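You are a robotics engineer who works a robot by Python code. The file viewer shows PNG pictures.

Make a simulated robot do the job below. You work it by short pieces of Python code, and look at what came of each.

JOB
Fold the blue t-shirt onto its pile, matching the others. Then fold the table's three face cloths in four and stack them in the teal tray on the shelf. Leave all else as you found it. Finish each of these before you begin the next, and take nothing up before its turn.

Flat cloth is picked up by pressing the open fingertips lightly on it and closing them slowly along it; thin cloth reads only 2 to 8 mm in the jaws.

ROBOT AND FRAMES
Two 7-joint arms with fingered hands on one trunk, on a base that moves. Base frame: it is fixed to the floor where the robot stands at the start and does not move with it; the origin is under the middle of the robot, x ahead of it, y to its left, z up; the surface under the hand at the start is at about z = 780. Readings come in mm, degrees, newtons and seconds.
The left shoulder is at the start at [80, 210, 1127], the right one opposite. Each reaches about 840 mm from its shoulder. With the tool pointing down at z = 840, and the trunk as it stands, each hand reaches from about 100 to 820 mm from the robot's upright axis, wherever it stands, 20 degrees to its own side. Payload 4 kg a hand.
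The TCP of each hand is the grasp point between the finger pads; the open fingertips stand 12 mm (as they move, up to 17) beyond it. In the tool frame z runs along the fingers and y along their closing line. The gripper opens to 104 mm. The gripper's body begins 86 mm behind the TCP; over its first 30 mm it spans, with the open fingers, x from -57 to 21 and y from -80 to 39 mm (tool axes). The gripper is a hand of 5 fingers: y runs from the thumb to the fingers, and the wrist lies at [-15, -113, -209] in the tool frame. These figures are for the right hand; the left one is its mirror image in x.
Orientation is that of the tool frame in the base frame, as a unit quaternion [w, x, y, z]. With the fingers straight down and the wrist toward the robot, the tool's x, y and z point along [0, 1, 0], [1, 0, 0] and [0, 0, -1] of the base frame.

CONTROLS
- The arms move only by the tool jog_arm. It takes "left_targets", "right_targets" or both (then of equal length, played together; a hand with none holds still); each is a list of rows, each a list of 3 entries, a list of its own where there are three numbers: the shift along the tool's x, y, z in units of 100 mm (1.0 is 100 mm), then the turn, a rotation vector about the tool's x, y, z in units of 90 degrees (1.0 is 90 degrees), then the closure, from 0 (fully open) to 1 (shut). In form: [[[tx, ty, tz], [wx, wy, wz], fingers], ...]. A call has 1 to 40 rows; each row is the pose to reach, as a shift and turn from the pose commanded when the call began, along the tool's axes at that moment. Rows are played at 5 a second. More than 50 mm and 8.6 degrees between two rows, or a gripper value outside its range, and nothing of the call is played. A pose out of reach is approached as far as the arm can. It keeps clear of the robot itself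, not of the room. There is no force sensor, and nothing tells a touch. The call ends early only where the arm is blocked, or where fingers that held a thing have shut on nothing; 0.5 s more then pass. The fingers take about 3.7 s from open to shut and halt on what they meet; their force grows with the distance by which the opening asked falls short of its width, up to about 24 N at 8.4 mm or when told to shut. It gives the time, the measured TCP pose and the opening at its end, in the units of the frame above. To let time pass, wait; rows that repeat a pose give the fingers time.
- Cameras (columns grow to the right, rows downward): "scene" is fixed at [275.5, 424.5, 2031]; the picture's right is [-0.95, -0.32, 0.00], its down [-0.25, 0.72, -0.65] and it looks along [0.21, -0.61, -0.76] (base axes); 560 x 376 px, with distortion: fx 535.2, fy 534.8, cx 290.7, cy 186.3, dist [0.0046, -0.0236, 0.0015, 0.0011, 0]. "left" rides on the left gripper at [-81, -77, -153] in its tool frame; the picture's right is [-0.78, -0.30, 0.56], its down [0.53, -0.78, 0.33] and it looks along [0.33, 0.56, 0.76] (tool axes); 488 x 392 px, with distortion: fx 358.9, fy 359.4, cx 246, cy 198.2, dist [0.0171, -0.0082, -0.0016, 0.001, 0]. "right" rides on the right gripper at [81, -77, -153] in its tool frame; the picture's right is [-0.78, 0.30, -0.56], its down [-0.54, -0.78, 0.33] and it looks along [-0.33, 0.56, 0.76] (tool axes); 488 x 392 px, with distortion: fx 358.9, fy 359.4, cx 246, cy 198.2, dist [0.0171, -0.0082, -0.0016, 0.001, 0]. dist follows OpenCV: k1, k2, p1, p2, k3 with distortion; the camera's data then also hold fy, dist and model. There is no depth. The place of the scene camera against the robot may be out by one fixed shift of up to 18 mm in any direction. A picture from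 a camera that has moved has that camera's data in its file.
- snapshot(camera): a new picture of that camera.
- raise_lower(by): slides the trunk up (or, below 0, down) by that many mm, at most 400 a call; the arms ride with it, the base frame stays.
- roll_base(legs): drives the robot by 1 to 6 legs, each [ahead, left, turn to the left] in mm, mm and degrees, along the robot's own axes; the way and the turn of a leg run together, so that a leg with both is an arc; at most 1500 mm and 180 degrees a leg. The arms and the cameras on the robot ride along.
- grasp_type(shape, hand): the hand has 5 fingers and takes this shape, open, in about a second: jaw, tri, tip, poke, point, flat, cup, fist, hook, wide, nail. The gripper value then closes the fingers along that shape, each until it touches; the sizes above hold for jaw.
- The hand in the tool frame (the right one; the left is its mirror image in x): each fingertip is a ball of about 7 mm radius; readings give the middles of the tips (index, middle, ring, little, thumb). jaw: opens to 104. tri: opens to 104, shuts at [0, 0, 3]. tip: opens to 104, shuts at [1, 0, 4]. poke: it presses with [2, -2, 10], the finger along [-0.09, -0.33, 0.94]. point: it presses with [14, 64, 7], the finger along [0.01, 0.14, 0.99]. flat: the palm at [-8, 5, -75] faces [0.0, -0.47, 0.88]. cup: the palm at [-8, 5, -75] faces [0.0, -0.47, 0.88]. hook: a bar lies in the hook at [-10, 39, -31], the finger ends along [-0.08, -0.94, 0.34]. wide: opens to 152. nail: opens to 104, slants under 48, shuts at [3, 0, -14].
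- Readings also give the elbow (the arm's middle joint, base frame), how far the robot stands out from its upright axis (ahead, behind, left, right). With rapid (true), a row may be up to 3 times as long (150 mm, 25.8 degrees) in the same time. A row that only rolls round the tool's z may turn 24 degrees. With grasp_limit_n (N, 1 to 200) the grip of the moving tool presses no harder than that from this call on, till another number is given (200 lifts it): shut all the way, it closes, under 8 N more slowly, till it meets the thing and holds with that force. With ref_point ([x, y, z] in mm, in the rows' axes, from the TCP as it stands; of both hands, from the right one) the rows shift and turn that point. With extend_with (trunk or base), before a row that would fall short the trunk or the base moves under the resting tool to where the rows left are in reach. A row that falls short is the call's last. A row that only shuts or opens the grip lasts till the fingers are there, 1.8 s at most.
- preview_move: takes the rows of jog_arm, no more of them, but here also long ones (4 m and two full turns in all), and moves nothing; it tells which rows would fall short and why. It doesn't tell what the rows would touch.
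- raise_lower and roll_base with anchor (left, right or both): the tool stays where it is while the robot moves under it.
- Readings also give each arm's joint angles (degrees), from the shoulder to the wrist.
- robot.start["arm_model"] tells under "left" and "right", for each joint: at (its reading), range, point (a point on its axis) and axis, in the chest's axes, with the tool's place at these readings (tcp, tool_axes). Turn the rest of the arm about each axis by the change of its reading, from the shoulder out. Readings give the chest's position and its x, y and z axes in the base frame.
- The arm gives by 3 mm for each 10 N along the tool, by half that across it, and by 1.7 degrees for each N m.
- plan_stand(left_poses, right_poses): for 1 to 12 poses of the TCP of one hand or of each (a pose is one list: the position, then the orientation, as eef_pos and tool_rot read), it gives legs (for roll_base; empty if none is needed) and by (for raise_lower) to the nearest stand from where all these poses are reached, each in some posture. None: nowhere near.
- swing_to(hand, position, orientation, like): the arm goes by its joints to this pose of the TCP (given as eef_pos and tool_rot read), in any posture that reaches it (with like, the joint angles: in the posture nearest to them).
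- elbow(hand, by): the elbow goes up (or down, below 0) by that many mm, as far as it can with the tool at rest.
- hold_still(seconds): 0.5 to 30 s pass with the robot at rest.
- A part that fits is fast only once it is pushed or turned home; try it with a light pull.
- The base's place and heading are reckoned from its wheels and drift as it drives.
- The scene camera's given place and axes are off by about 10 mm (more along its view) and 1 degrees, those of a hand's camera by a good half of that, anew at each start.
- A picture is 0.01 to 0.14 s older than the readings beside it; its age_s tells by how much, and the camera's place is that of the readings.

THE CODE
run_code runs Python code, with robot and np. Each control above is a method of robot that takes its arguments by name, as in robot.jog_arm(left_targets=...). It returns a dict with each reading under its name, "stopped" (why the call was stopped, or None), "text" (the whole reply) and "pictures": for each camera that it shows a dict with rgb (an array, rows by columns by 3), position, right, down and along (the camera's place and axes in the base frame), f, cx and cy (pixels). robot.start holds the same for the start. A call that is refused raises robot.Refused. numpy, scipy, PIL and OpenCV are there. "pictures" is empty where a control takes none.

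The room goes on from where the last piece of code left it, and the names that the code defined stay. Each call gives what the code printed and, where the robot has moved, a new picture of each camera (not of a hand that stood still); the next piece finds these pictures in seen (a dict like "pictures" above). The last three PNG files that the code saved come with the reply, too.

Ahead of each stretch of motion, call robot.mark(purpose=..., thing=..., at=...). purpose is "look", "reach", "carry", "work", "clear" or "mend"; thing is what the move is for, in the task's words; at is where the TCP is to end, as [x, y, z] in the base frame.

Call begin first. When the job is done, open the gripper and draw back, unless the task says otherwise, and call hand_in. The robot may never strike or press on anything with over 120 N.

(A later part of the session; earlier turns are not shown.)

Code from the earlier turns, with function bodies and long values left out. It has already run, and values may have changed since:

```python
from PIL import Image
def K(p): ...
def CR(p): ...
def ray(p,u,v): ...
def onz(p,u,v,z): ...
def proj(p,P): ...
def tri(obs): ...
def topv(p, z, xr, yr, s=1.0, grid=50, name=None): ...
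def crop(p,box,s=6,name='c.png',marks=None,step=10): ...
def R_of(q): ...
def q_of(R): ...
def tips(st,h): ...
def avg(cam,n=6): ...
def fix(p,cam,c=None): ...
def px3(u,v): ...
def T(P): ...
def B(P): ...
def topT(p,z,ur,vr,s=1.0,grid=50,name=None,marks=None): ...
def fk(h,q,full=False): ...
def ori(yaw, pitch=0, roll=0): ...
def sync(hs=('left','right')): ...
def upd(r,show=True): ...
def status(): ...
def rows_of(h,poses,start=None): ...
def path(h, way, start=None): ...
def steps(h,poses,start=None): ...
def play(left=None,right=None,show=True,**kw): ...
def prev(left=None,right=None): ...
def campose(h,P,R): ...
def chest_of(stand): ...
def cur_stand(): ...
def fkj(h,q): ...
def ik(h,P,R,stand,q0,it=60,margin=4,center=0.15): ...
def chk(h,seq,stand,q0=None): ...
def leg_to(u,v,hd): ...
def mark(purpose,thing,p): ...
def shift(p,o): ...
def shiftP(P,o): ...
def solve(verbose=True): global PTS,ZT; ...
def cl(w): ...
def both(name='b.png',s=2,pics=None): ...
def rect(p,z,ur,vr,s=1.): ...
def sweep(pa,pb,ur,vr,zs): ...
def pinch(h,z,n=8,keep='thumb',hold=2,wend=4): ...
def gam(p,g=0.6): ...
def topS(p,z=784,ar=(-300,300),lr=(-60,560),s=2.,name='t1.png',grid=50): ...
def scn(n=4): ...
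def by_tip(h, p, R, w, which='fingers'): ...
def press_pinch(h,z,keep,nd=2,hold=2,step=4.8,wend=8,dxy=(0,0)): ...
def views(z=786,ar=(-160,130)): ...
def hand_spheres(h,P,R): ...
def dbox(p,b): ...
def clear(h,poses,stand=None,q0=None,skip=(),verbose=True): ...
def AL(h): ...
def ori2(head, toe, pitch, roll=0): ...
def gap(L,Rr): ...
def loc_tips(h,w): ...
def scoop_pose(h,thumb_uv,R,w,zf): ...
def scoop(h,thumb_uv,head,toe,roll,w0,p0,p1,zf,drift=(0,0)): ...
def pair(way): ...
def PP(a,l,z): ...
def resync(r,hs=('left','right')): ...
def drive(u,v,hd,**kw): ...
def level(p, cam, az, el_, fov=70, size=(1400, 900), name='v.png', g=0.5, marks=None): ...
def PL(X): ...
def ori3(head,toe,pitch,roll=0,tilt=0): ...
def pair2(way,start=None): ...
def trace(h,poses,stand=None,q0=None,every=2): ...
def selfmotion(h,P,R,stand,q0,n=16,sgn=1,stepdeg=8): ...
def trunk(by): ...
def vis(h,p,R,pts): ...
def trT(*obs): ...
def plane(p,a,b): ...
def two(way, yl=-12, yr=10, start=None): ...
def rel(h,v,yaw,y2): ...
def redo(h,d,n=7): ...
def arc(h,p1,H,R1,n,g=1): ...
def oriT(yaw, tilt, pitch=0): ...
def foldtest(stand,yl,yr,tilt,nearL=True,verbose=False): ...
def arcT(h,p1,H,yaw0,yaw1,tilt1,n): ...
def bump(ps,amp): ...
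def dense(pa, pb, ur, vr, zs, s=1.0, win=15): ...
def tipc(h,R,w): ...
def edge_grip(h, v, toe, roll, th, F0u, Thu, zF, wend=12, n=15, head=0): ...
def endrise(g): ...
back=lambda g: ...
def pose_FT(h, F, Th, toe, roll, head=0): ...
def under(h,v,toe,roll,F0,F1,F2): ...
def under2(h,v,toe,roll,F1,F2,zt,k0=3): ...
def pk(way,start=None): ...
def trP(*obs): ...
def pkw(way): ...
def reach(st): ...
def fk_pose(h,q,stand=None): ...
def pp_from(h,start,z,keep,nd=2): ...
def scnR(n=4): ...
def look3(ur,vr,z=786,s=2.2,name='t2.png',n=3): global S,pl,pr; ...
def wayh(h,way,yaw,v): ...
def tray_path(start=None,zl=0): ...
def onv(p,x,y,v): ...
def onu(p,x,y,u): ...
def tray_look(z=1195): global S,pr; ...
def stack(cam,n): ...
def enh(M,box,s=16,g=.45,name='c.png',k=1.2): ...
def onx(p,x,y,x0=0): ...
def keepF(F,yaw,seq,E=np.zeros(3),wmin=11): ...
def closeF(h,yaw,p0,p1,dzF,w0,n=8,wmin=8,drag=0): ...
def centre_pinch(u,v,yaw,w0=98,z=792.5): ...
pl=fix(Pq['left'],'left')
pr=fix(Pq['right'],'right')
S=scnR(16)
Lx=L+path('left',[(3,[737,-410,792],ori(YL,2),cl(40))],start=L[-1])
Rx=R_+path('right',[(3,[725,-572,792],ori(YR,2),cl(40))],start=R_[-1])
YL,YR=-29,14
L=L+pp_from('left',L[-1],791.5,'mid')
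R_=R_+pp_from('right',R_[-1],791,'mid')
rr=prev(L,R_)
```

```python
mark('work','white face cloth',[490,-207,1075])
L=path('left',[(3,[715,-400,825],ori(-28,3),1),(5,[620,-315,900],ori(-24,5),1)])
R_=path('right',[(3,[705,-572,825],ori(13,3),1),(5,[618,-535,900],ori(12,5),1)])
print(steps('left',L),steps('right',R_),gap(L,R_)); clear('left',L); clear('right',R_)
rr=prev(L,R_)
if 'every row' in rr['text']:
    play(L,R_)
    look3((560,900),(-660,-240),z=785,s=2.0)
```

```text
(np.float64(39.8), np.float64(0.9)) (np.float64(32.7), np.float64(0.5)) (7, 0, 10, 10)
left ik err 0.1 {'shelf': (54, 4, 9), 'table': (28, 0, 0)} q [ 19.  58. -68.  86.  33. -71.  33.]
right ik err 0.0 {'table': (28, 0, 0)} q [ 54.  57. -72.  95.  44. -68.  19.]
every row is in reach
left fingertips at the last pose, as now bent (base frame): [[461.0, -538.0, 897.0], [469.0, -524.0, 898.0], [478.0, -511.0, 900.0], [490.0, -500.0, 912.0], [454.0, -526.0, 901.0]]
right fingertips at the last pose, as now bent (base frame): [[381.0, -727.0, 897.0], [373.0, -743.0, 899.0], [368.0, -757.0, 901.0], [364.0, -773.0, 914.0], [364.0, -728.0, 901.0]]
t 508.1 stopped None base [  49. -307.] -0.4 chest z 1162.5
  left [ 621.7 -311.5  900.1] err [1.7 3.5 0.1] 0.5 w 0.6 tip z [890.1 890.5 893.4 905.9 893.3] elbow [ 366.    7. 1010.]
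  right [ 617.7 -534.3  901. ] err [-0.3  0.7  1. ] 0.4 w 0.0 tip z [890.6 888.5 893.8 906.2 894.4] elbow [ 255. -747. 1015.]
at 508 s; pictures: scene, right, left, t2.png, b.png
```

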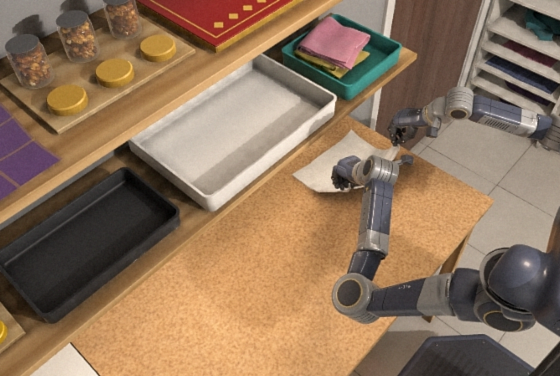

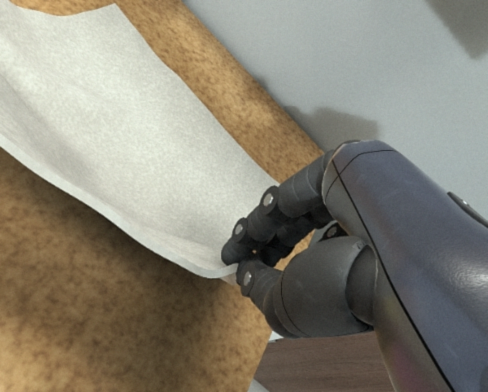

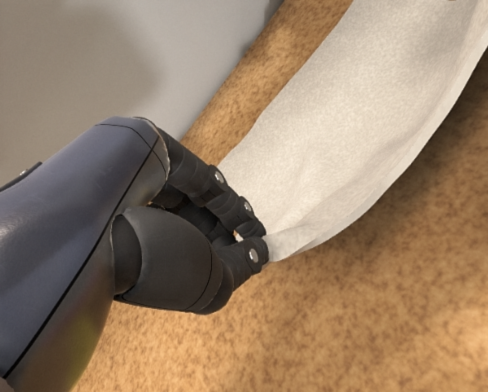

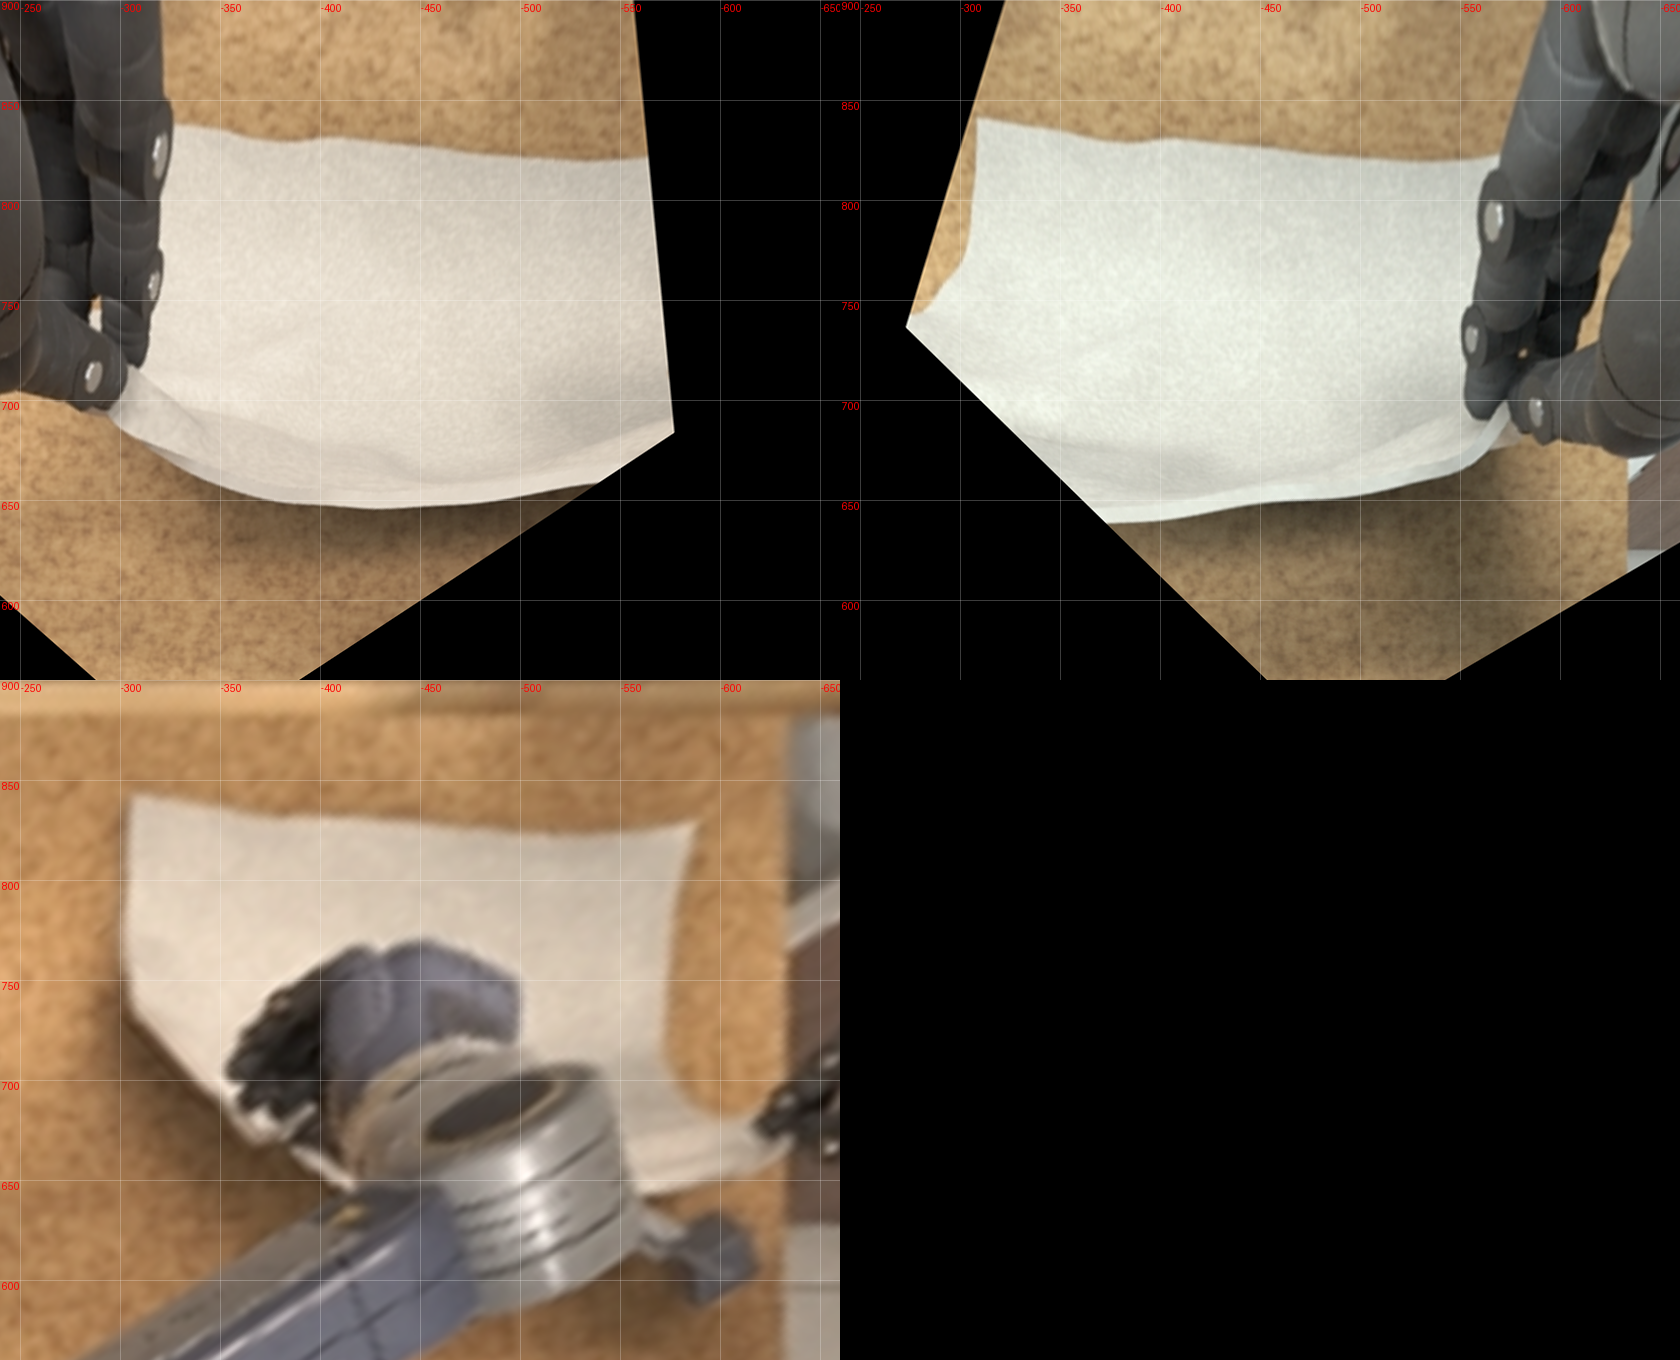

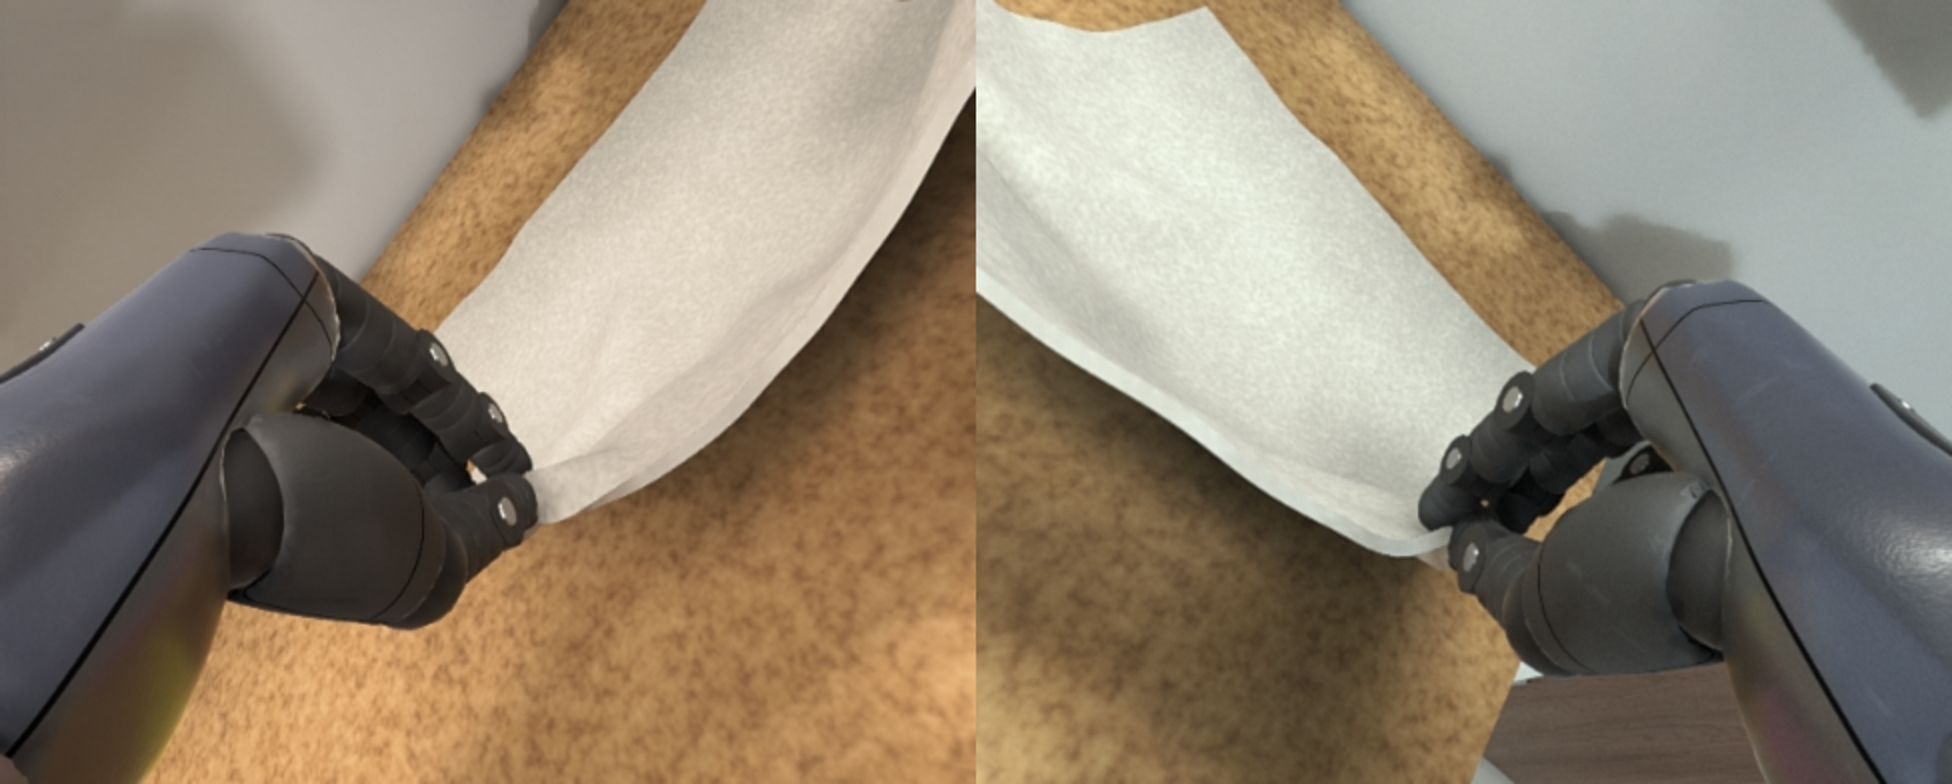

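```python
A=crop(gam(pl,.8),(215,205,305,285),9,'c.png'); Bq=crop(gam(pr,.8),(190,225,280,305),9,'d.png')
I=Image.new('RGB',(A.width*2,A.height)); I.paste(A,(0,0)); I.paste(Bq,(A.width,0)); I.save('d.png')
crop(gam(S,1.0),(285,110,425,205),10,'c.png')
for vc in (-400,-350,-300):
    p=path('right',[(6,[450,vc-115,900],ori(12,0),1),(6,[630,vc-115,816],ori(12,-10),1),(10,[570,vc,870],ori(91,2),1),(4,[570,vc,793],ori(91,1),1)])
    print(vc); clear('right',p); rr=prev(right=p)
print(robot.start['arm_model']['right'] if False else [j['range'] for j in robot.start['arm_model']['right']['joints']] if 'joints' in robot.start['arm_model']['right'] else robot.start['arm_model']['right'].keys())
```

```text
-400
right ik err 0.0 {'shelf': (32, 21, 9), 'table': (23, 25, 0)} q [ 32.  58. -75.  64.  90. -72. -70.]
every row is in reach
right fingertips at the last pose, as now bent (base frame): [[369.0, -578.0, 791.0], [389.0, -581.0, 789.0], [400.0, -595.0, 794.0], [415.0, -599.0, 807.0], [378.0, -587.0, 794.0]]
-350
right ik err 0.0 {'shelf': (32, 21, 9), 'table': (23, 25, 0)} q [ 25.  57. -73.  63.  88. -70. -65.]
every row is in reach
right fingertips at the last pose, as now bent (base frame): [[389.0, -532.0, 791.0], [408.0, -535.0, 789.0], [419.0, -549.0, 794.0], [434.0, -553.0, 807.0], [397.0, -540.0, 795.0]]
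-300
right ik err 0.0 {'shelf': (32, 21, 9), 'table': (23, 25, 0)} q [ 17.  57. -71.  60.  85. -67. -61.]
every row is in reach
right fingertips at the last pose, as now bent (base frame): [[408.0, -486.0, 791.0], [427.0, -489.0, 789.0], [438.0, -503.0, 794.0], [453.0, -507.0, 807.0], [416.0, -494.0, 795.0]]
dict_keys(['at', 'range', 'point', 'axis', 'slides', 'tcp', 'tool_axes'])
at 508 s; pictures: scene, d.png, c.png
```

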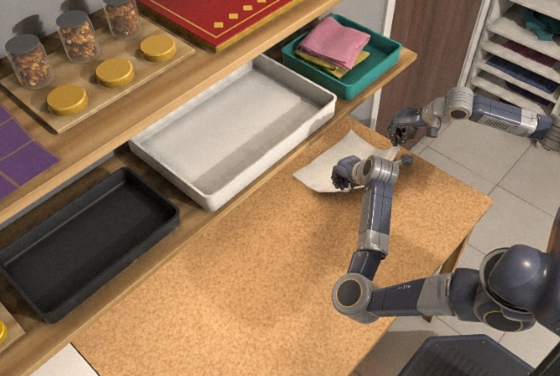

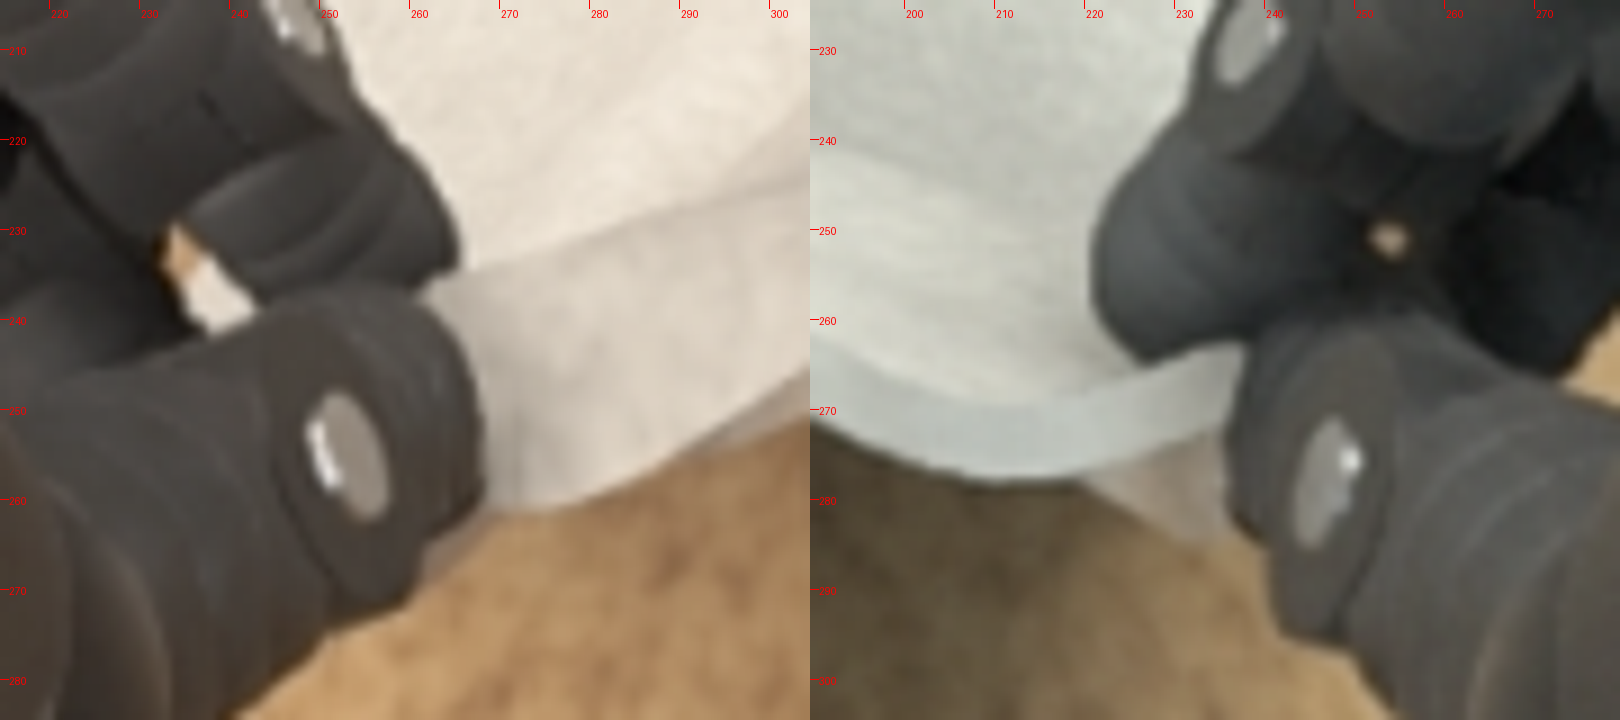

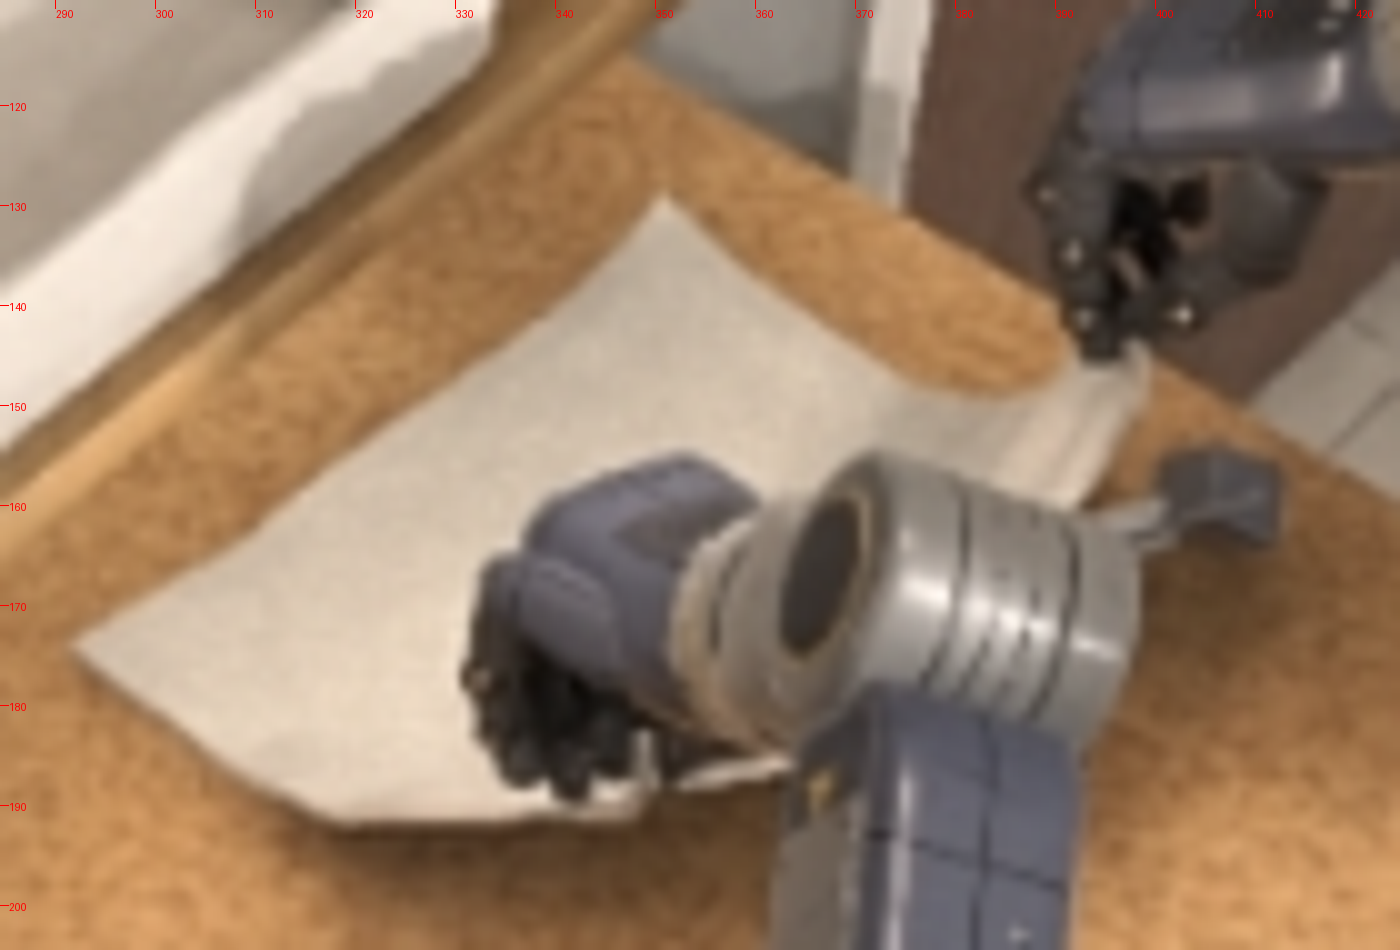

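```python
mark('work','white face cloth',[625,-412,818])
L=path('left',[(4,[540,-298,898],ori(-22,3),1),(5,[445,-296,895],ori(-22,0),1),(4,[505,-296,903],ori(-22,-3),1)])
R_=path('right',[(4,[540,-529,897],ori(12,3),1),(5,[447,-530,894],ori(12,0),1),(4,[507,-530,902],ori(12,-3),1)])
print(steps('left',L),steps('right',R_),gap(L,R_)); clear('left',L); clear('right',R_)
rr=prev(L,R_)
if 'every row' in rr['text']:
    play(L,R_)
    look3((420,720),(-600,-220),z=785,s=2.3)
```

```text
(np.float64(26.9), np.float64(0.8)) (np.float64(25.7), np.float64(0.8)) (57, 12, 10, 10)
left ik err 0.0 {} q [ 28.  76. -90. 107.  48. -76.  60.]
right ik err 0.1 {} q [ 67.  68. -87. 115.  53. -73.  33.]
every row is in reach
left fingertips at the last pose, as now bent (base frame): [[362.0, -477.0, 897.0], [367.0, -461.0, 899.0], [377.0, -448.0, 902.0], [389.0, -437.0, 914.0], [353.0, -467.0, 902.0]]
right fingertips at the last pose, as now bent (base frame): [[273.0, -676.0, 898.0], [273.0, -695.0, 896.0], [262.0, -709.0, 901.0], [262.0, -725.0, 914.0], [266.0, -686.0, 902.0]]
t 511.9 stopped None base [  49. -307.] -0.4 chest z 1163.5
  left [ 506.3 -293.5  901.6] err [ 1.3  2.5 -1.4] 0.5 w 0.4 tip z [889.8 891.2 894.4 906.7 894.3] elbow [342.  23. 990.]
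  right [ 506.5 -528.5  902.4] err [-0.5  1.5  0.4] 0.7 w 0.0 tip z [891.2 888.5 894.  907.3 895.8] elbow [ 206. -761. 1004.]
at 512 s; pictures: scene, right, left, t2.png, b.png
```

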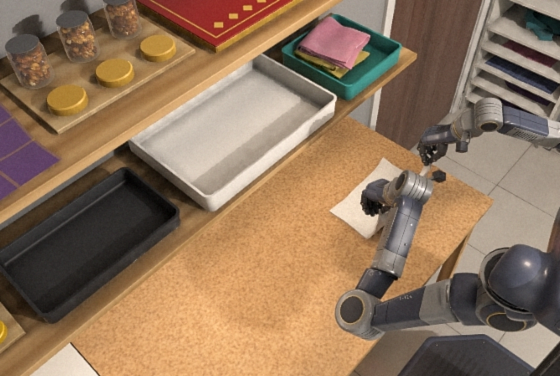

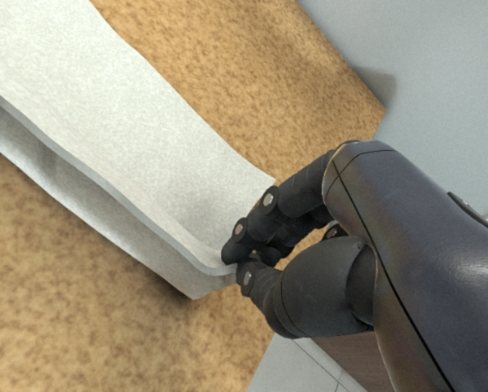

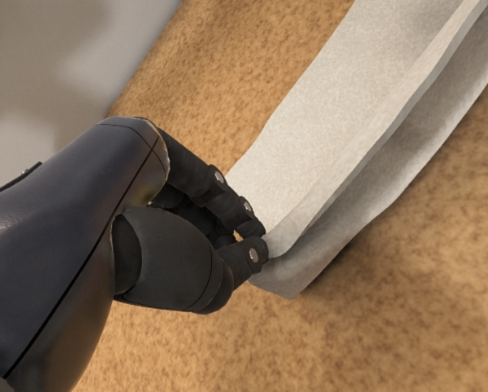

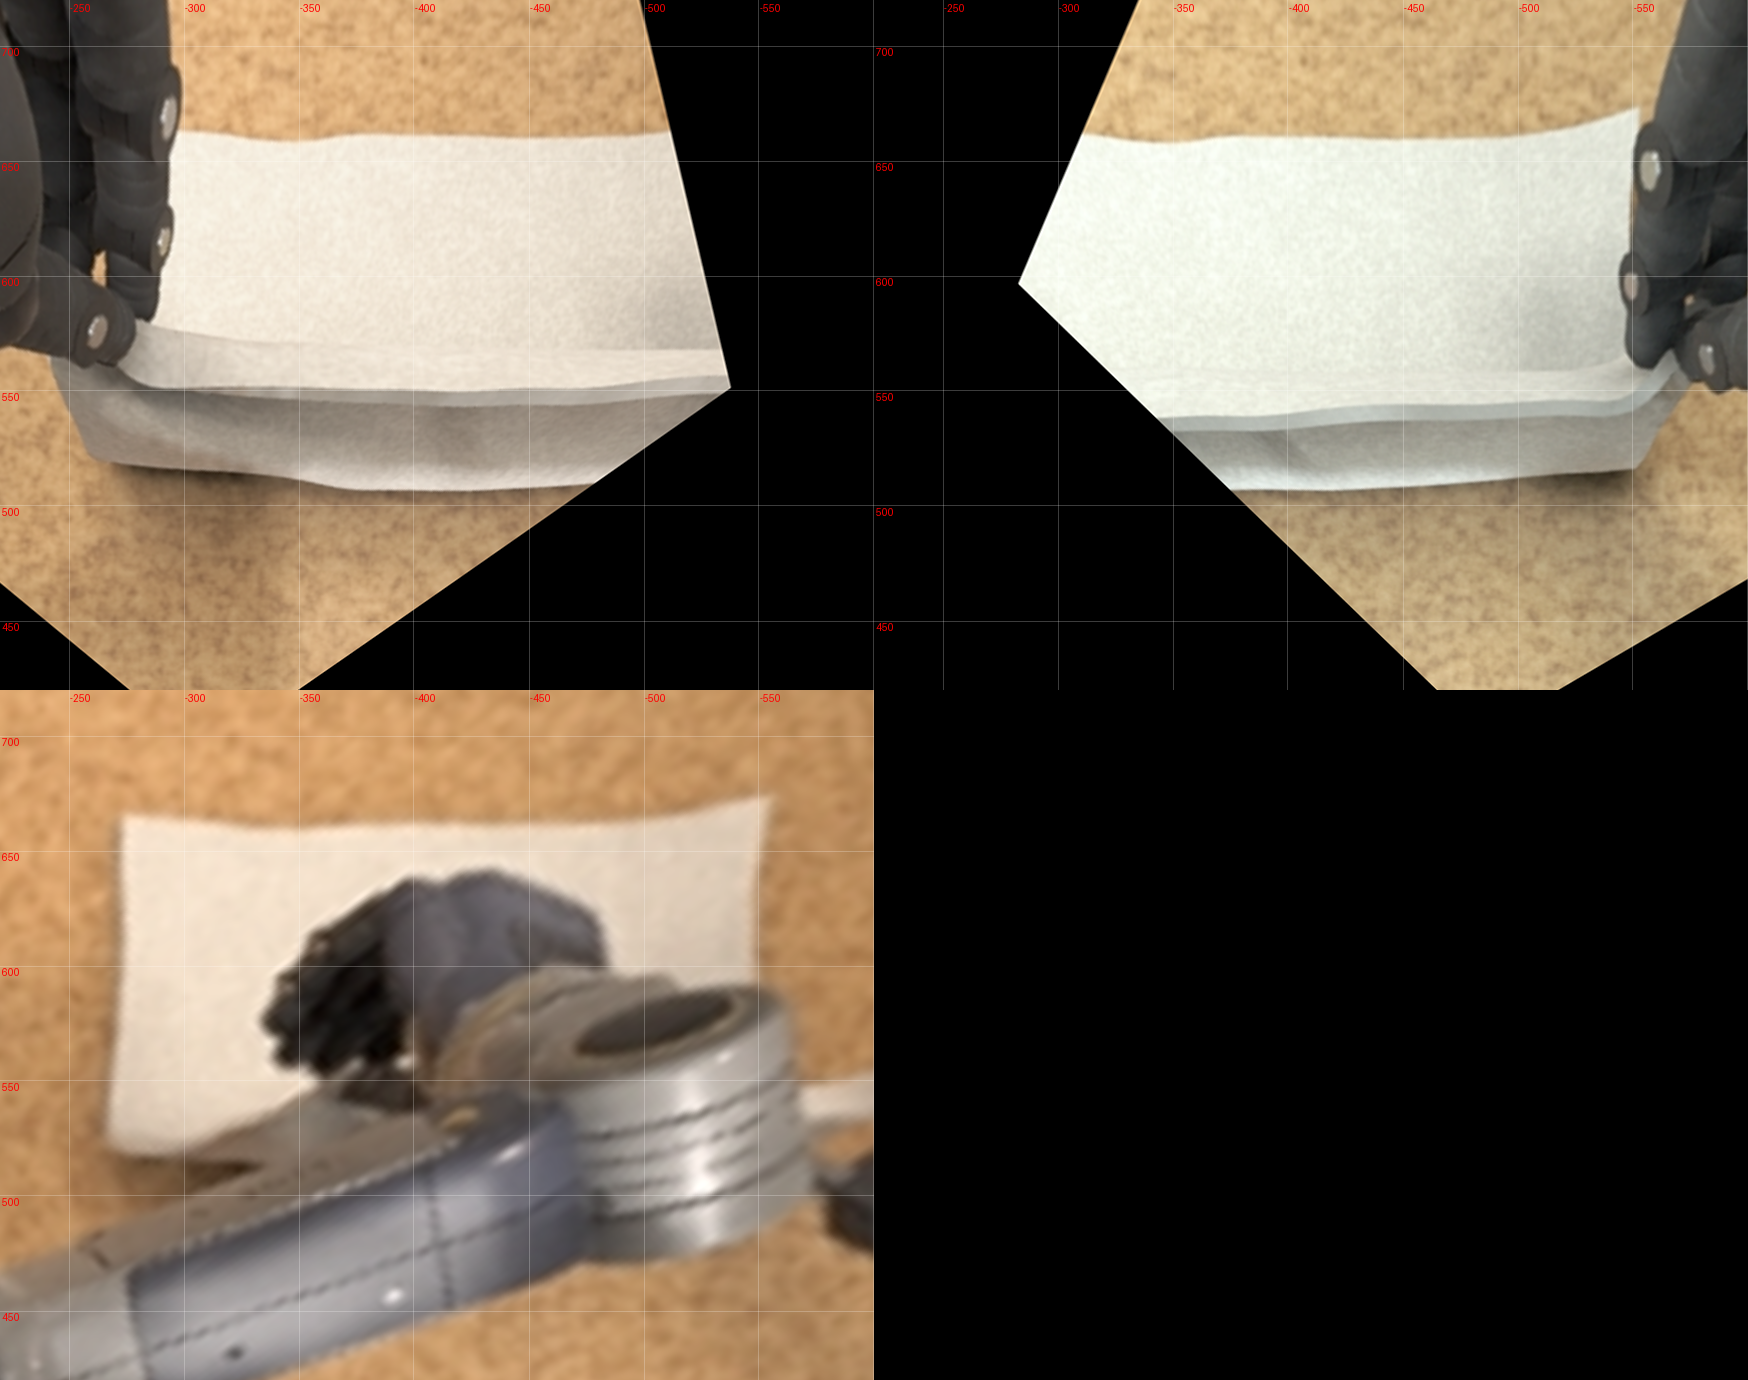

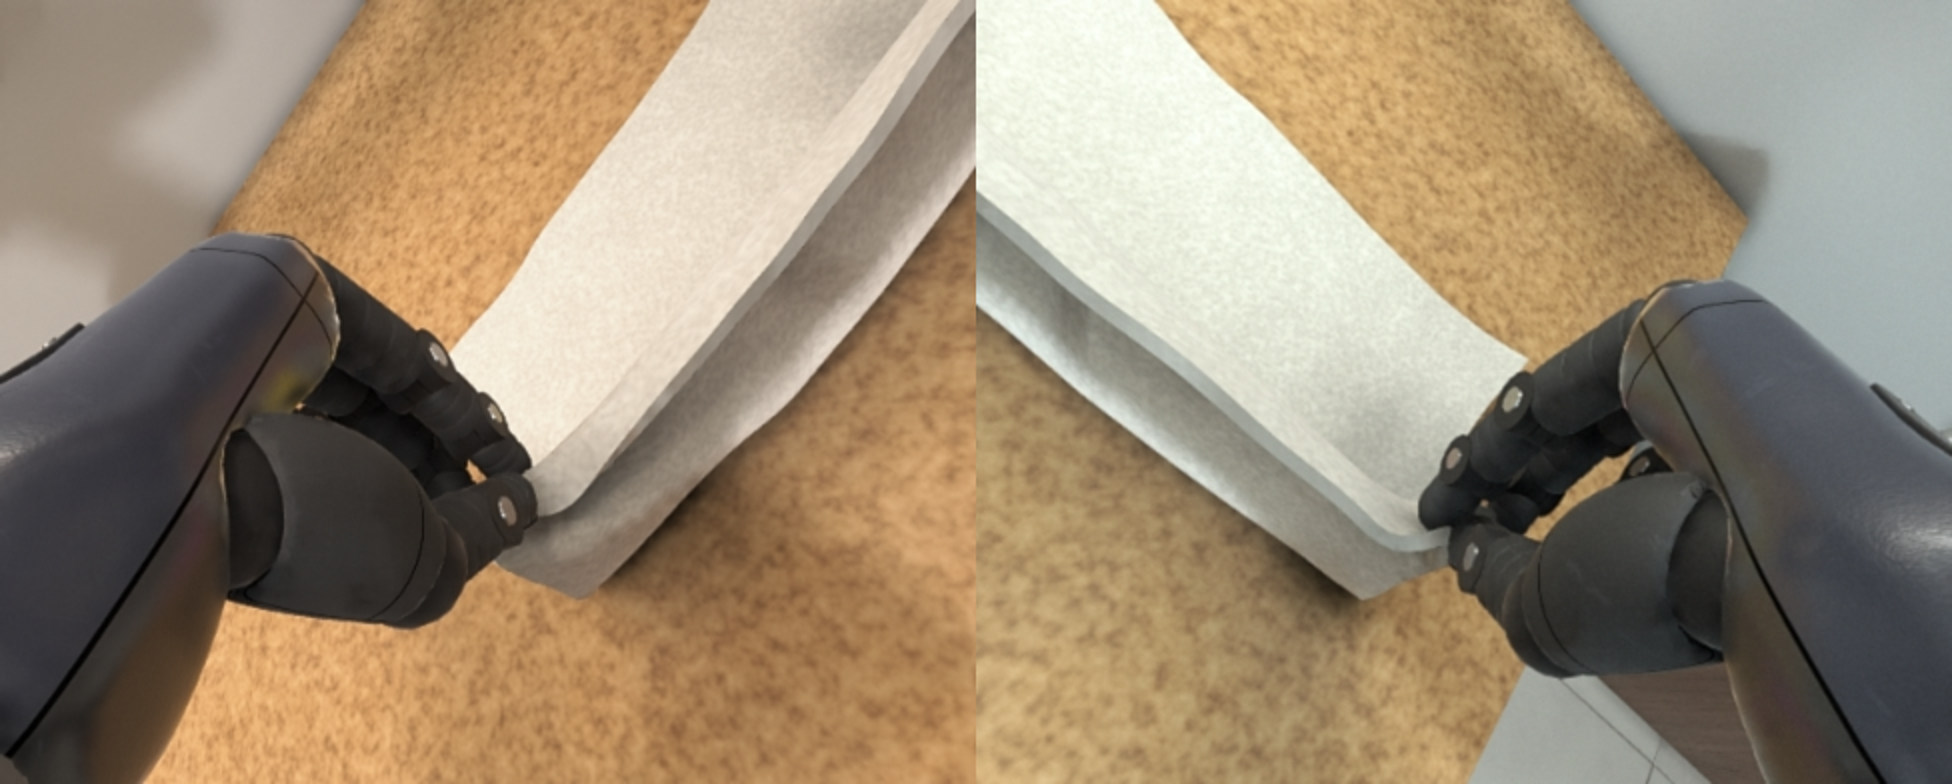

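```python
L=path('left',[(3,[555,-295,886],ori(-14,-10),1),(3,[604,-295,850],ori(-9,-18),1),(3,[631,-295,820],ori(-6,-22),1)])
R_=path('right',[(3,[558,-531,885],ori(9,-10),1),(3,[608,-532,849],ori(6,-18),1),(3,[636,-532,818],ori(5,-22),1)])
print(steps('left',L),steps('right',R_),gap(L,R_)); clear('left',L); clear('right',R_)
rr=prev(L,R_)
print(robot.start['arm_model']['left']['range'])
```

```text
(np.float64(21.8), np.float64(3.5)) (np.float64(22.1), np.float64(2.8)) (11, 8, 10, 10)
left ik err 0.1 {'shelf': (38, 6, 9), 'table': (28, 8, 0)} q [  6.  72. -80.  53.  60. -75.  41.]
right ik err 0.0 {'shelf': (37, 6, 9), 'table': (26, 8, 0)} q [ 34.  70. -82.  61.  64. -73.  21.]
every row is in reach
left fingertips at the last pose, as now bent (base frame): [[480.0, -520.0, 810.0], [482.0, -504.0, 815.0], [488.0, -489.0, 819.0], [500.0, -478.0, 829.0], [472.0, -515.0, 819.0]]
right fingertips at the last pose, as now bent (base frame): [[391.0, -727.0, 813.0], [388.0, -746.0, 810.0], [377.0, -759.0, 818.0], [379.0, -776.0, 829.0], [385.0, -737.0, 819.0]]
[[-107.0, 107.0], [-66.0, 124.0], [-147.0, 147.0], [2.0, 147.0], [-164.0, 164.0], [-115.0, 115.0], [-172.0, 172.0]]
at 512 s; pictures: scene
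```

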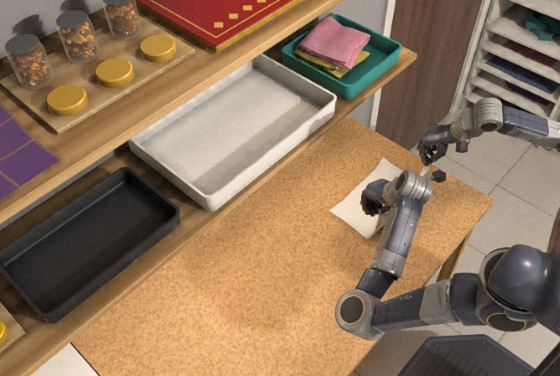

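```python
play(L,R_)
look3((470,730),(-600,-220),z=789,s=2.3)
```

```text
t 514.2 stopped None base [  49. -307.] -0.4 chest z 1163.0
  left [ 632.3 -292.   819.1] err [ 1.3  3.  -0.9] 0.3 w 0.4 tip z [803.2 806.9 810.9 822.  811.5] elbow [ 394.  -60. 1025.]
  right [ 636.5 -529.8  819.2] err [0.5 2.2 1.2] 0.7 w 0.0 tip z [806.2 802.3 810.8 822.3 812.8] elbow [ 340. -688. 1037.]
at 514 s; pictures: scene, right, left, t2.png, b.png
```

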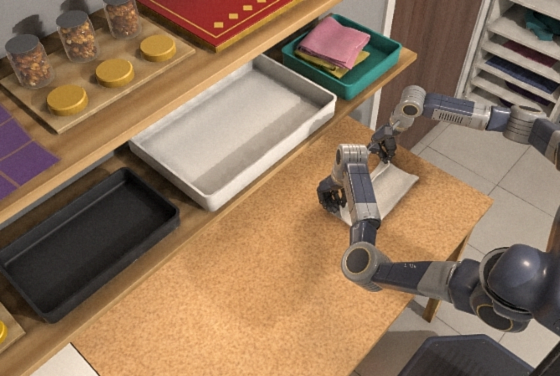

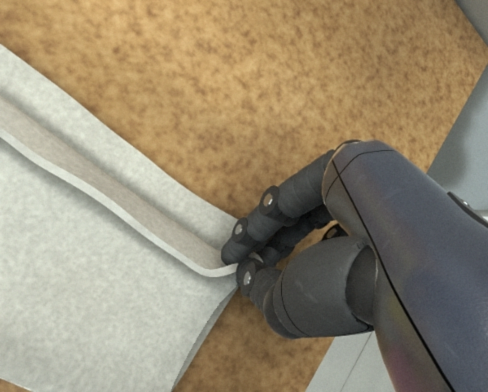

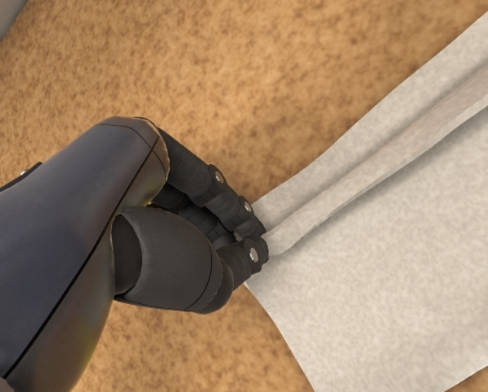

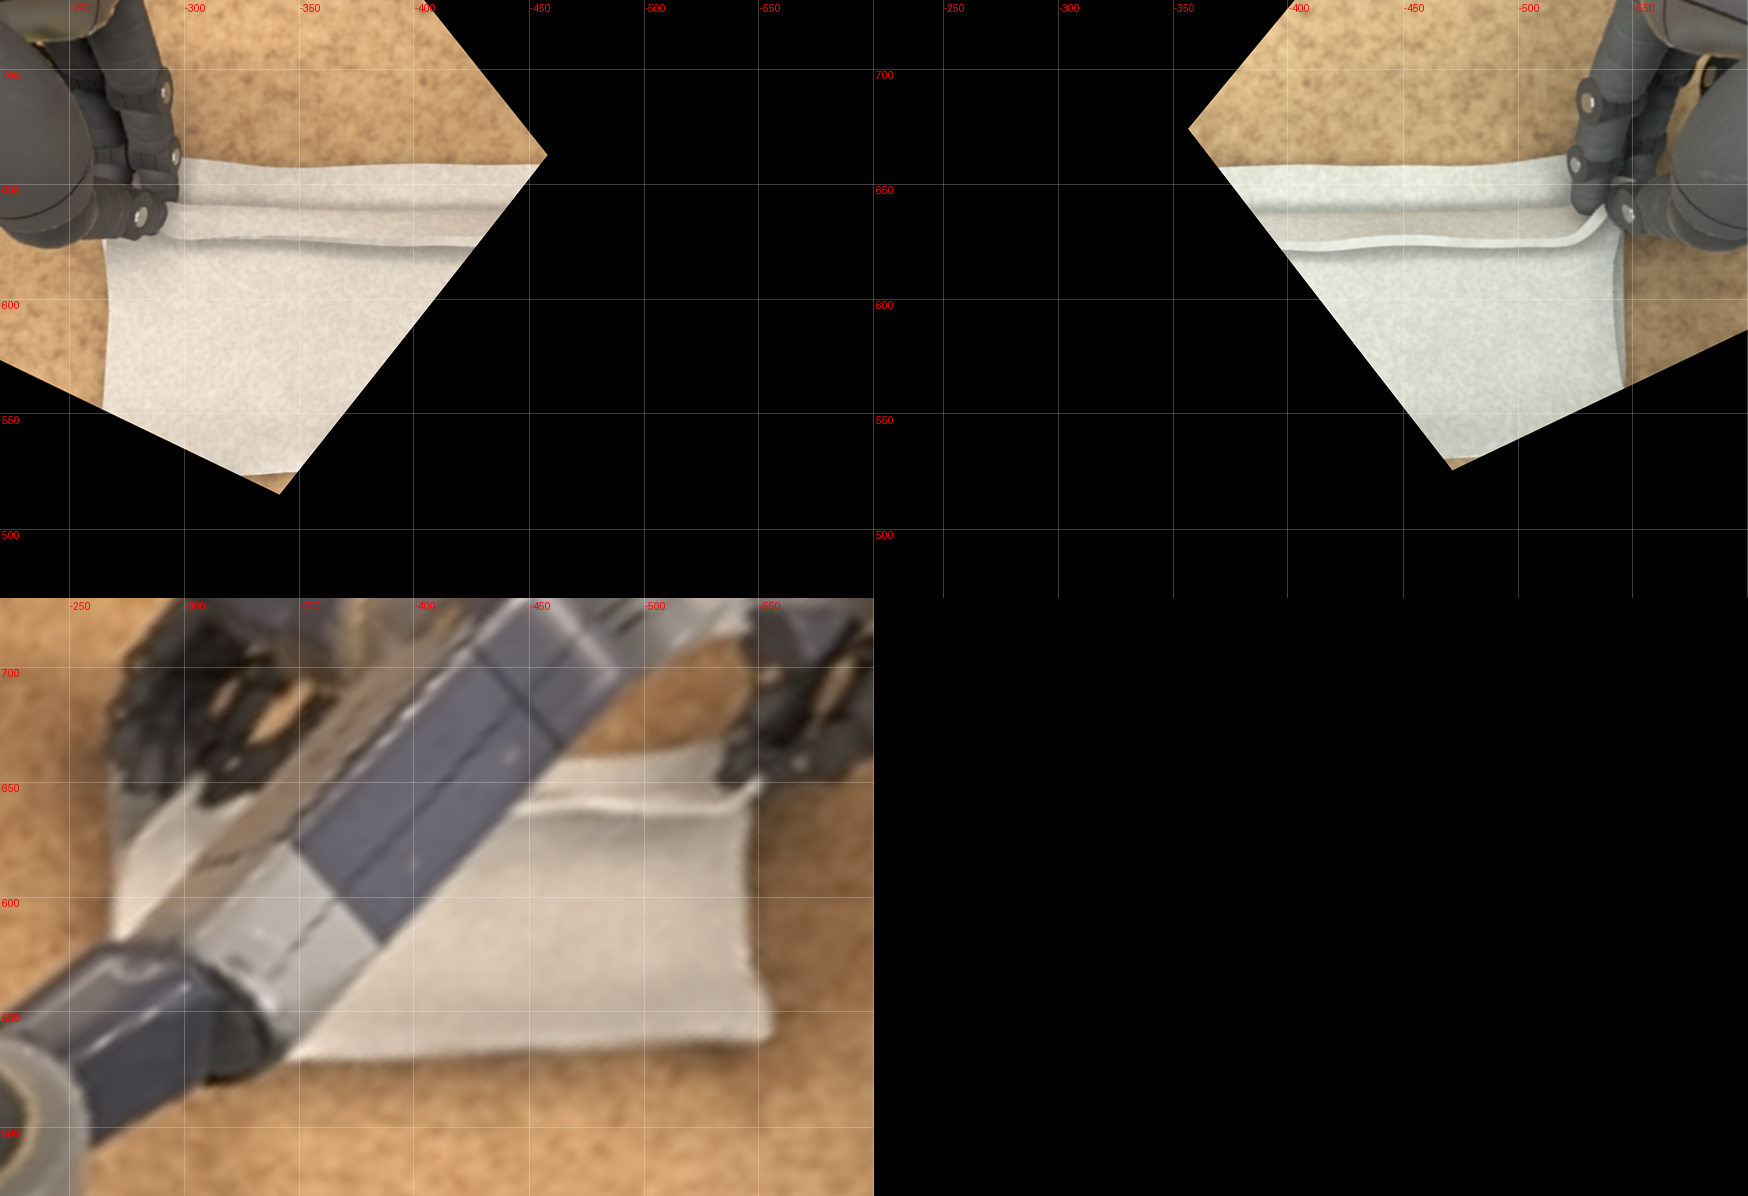

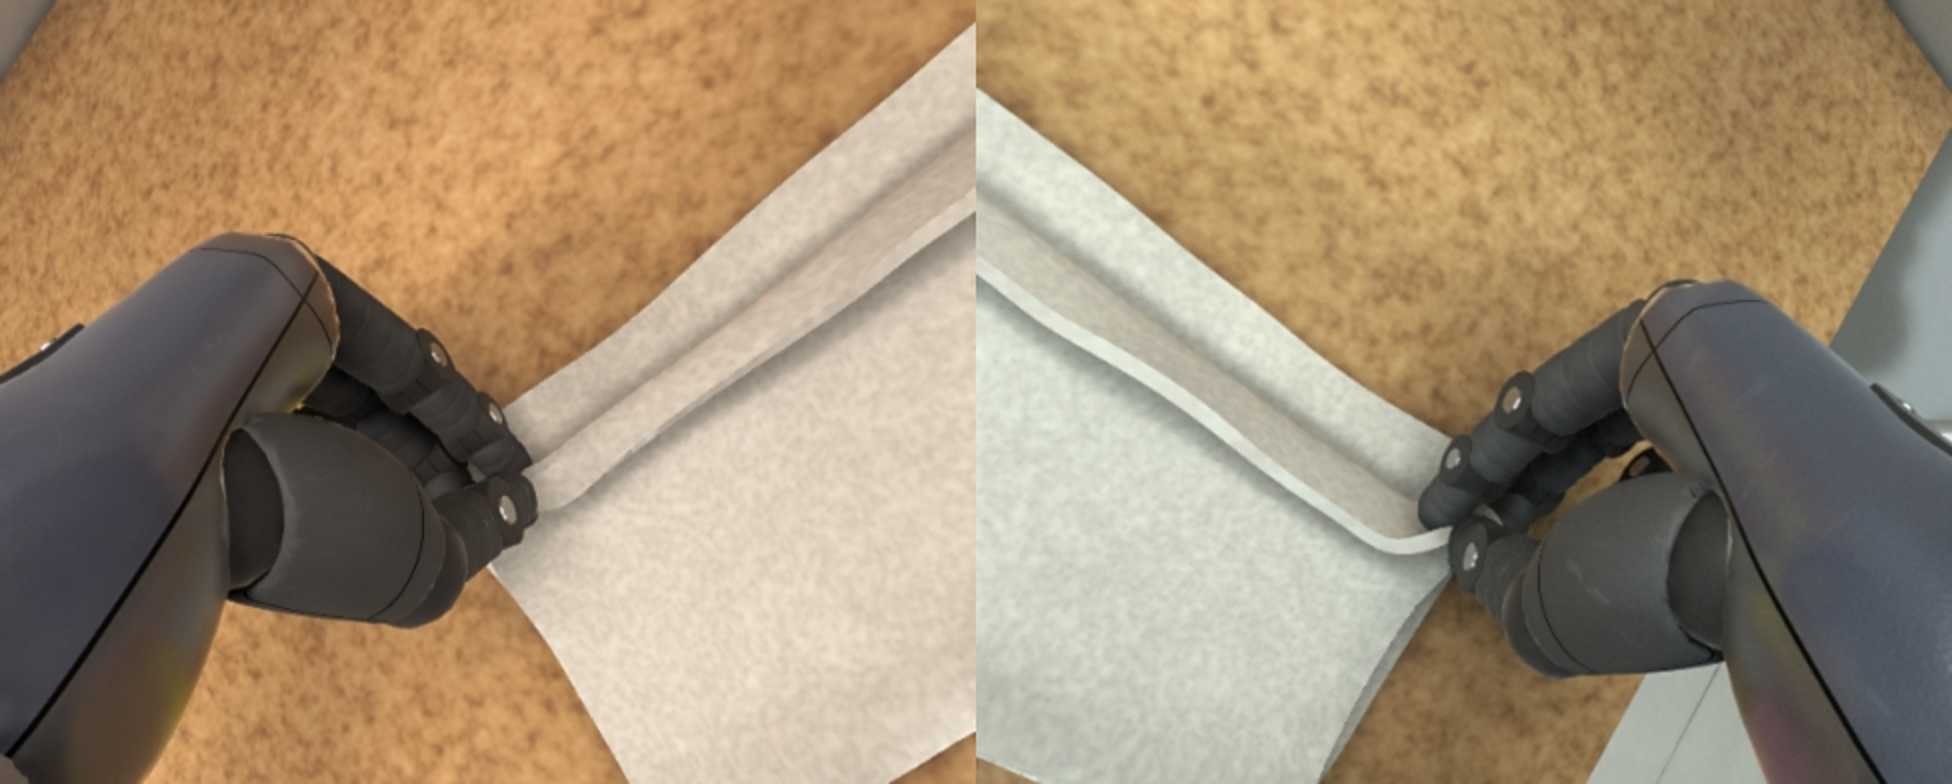

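```python
mark('clear','white face cloth',[500,-215,905])
L=path('left',[(4,[657,-296,817],ori(-6,-11),cl(44)),(1,[659,-296,818],ori(-6,-10),cl(47)),(3,[657,-292,856],ori(-9,-3),cl(47)),(7,[500,-215,905],ori(-24,4),cl(47))])
R_=path('right',[(4,[662,-531,816],ori(5,-11),cl(44)),(1,[664,-531,817],ori(5,-10),cl(47)),(3,[662,-532,855],ori(10,-3),cl(49)),(4,[635,-505,868],ori(40,1),cl(54)),(7,[592,-408,858],ori(92,2),cl(60))])
print(steps('left',L),steps('right',R_),gap(L,R_)); clear('left',L); clear('right',R_)
rr=prev(L,R_)
if 'every row' in rr['text'] and gap(L,R_)[0]>=5:
    play(L,R_)
    look3((470,730),(-600,-220),z=791,s=2.3)
```

```text
(np.float64(37.6), np.float64(2.8)) (np.float64(20.4), np.float64(7.6)) (13, 0, 10, 10)
left ik err 0.0 {'shelf': (45, 0, 9), 'table': (31, 0, 0)} q [ 51.  60. -87. 119.  39. -74.  40.]
right ik err 0.0 {'shelf': (32, 18, 9), 'table': (29, 0, 0)} q [ 30.  65. -70.  62.  95. -79. -69.]
every row is in reach
left fingertips at the last pose, as now bent (base frame): [[388.0, -400.0, 900.0], [394.0, -385.0, 902.0], [403.0, -371.0, 904.0], [414.0, -360.0, 916.0], [380.0, -391.0, 904.0]]
right fingertips at the last pose, as now bent (base frame): [[386.0, -594.0, 856.0], [405.0, -597.0, 854.0], [417.0, -612.0, 859.0], [431.0, -615.0, 872.0], [394.0, -602.0, 861.0]]
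t 519.0 stopped None base [  49. -307.] -0.4 chest z 1164.0
  left [ 501.3 -212.1  904.4] err [ 1.3  2.9 -0.6] 0.5 w 44.2 tip z [895.6 895.1 898.8 911.4 892.3] elbow [259.  89. 968.]
  right [ 592.6 -406.5  859. ] err [0.6 1.5 1. ] 0.6 w 59.2 tip z [849.1 849.4 853.4 865.5 847.5] elbow [ 347. -675. 1032.]
at 519 s; pictures: scene, right, left, t2.png, b.png
```

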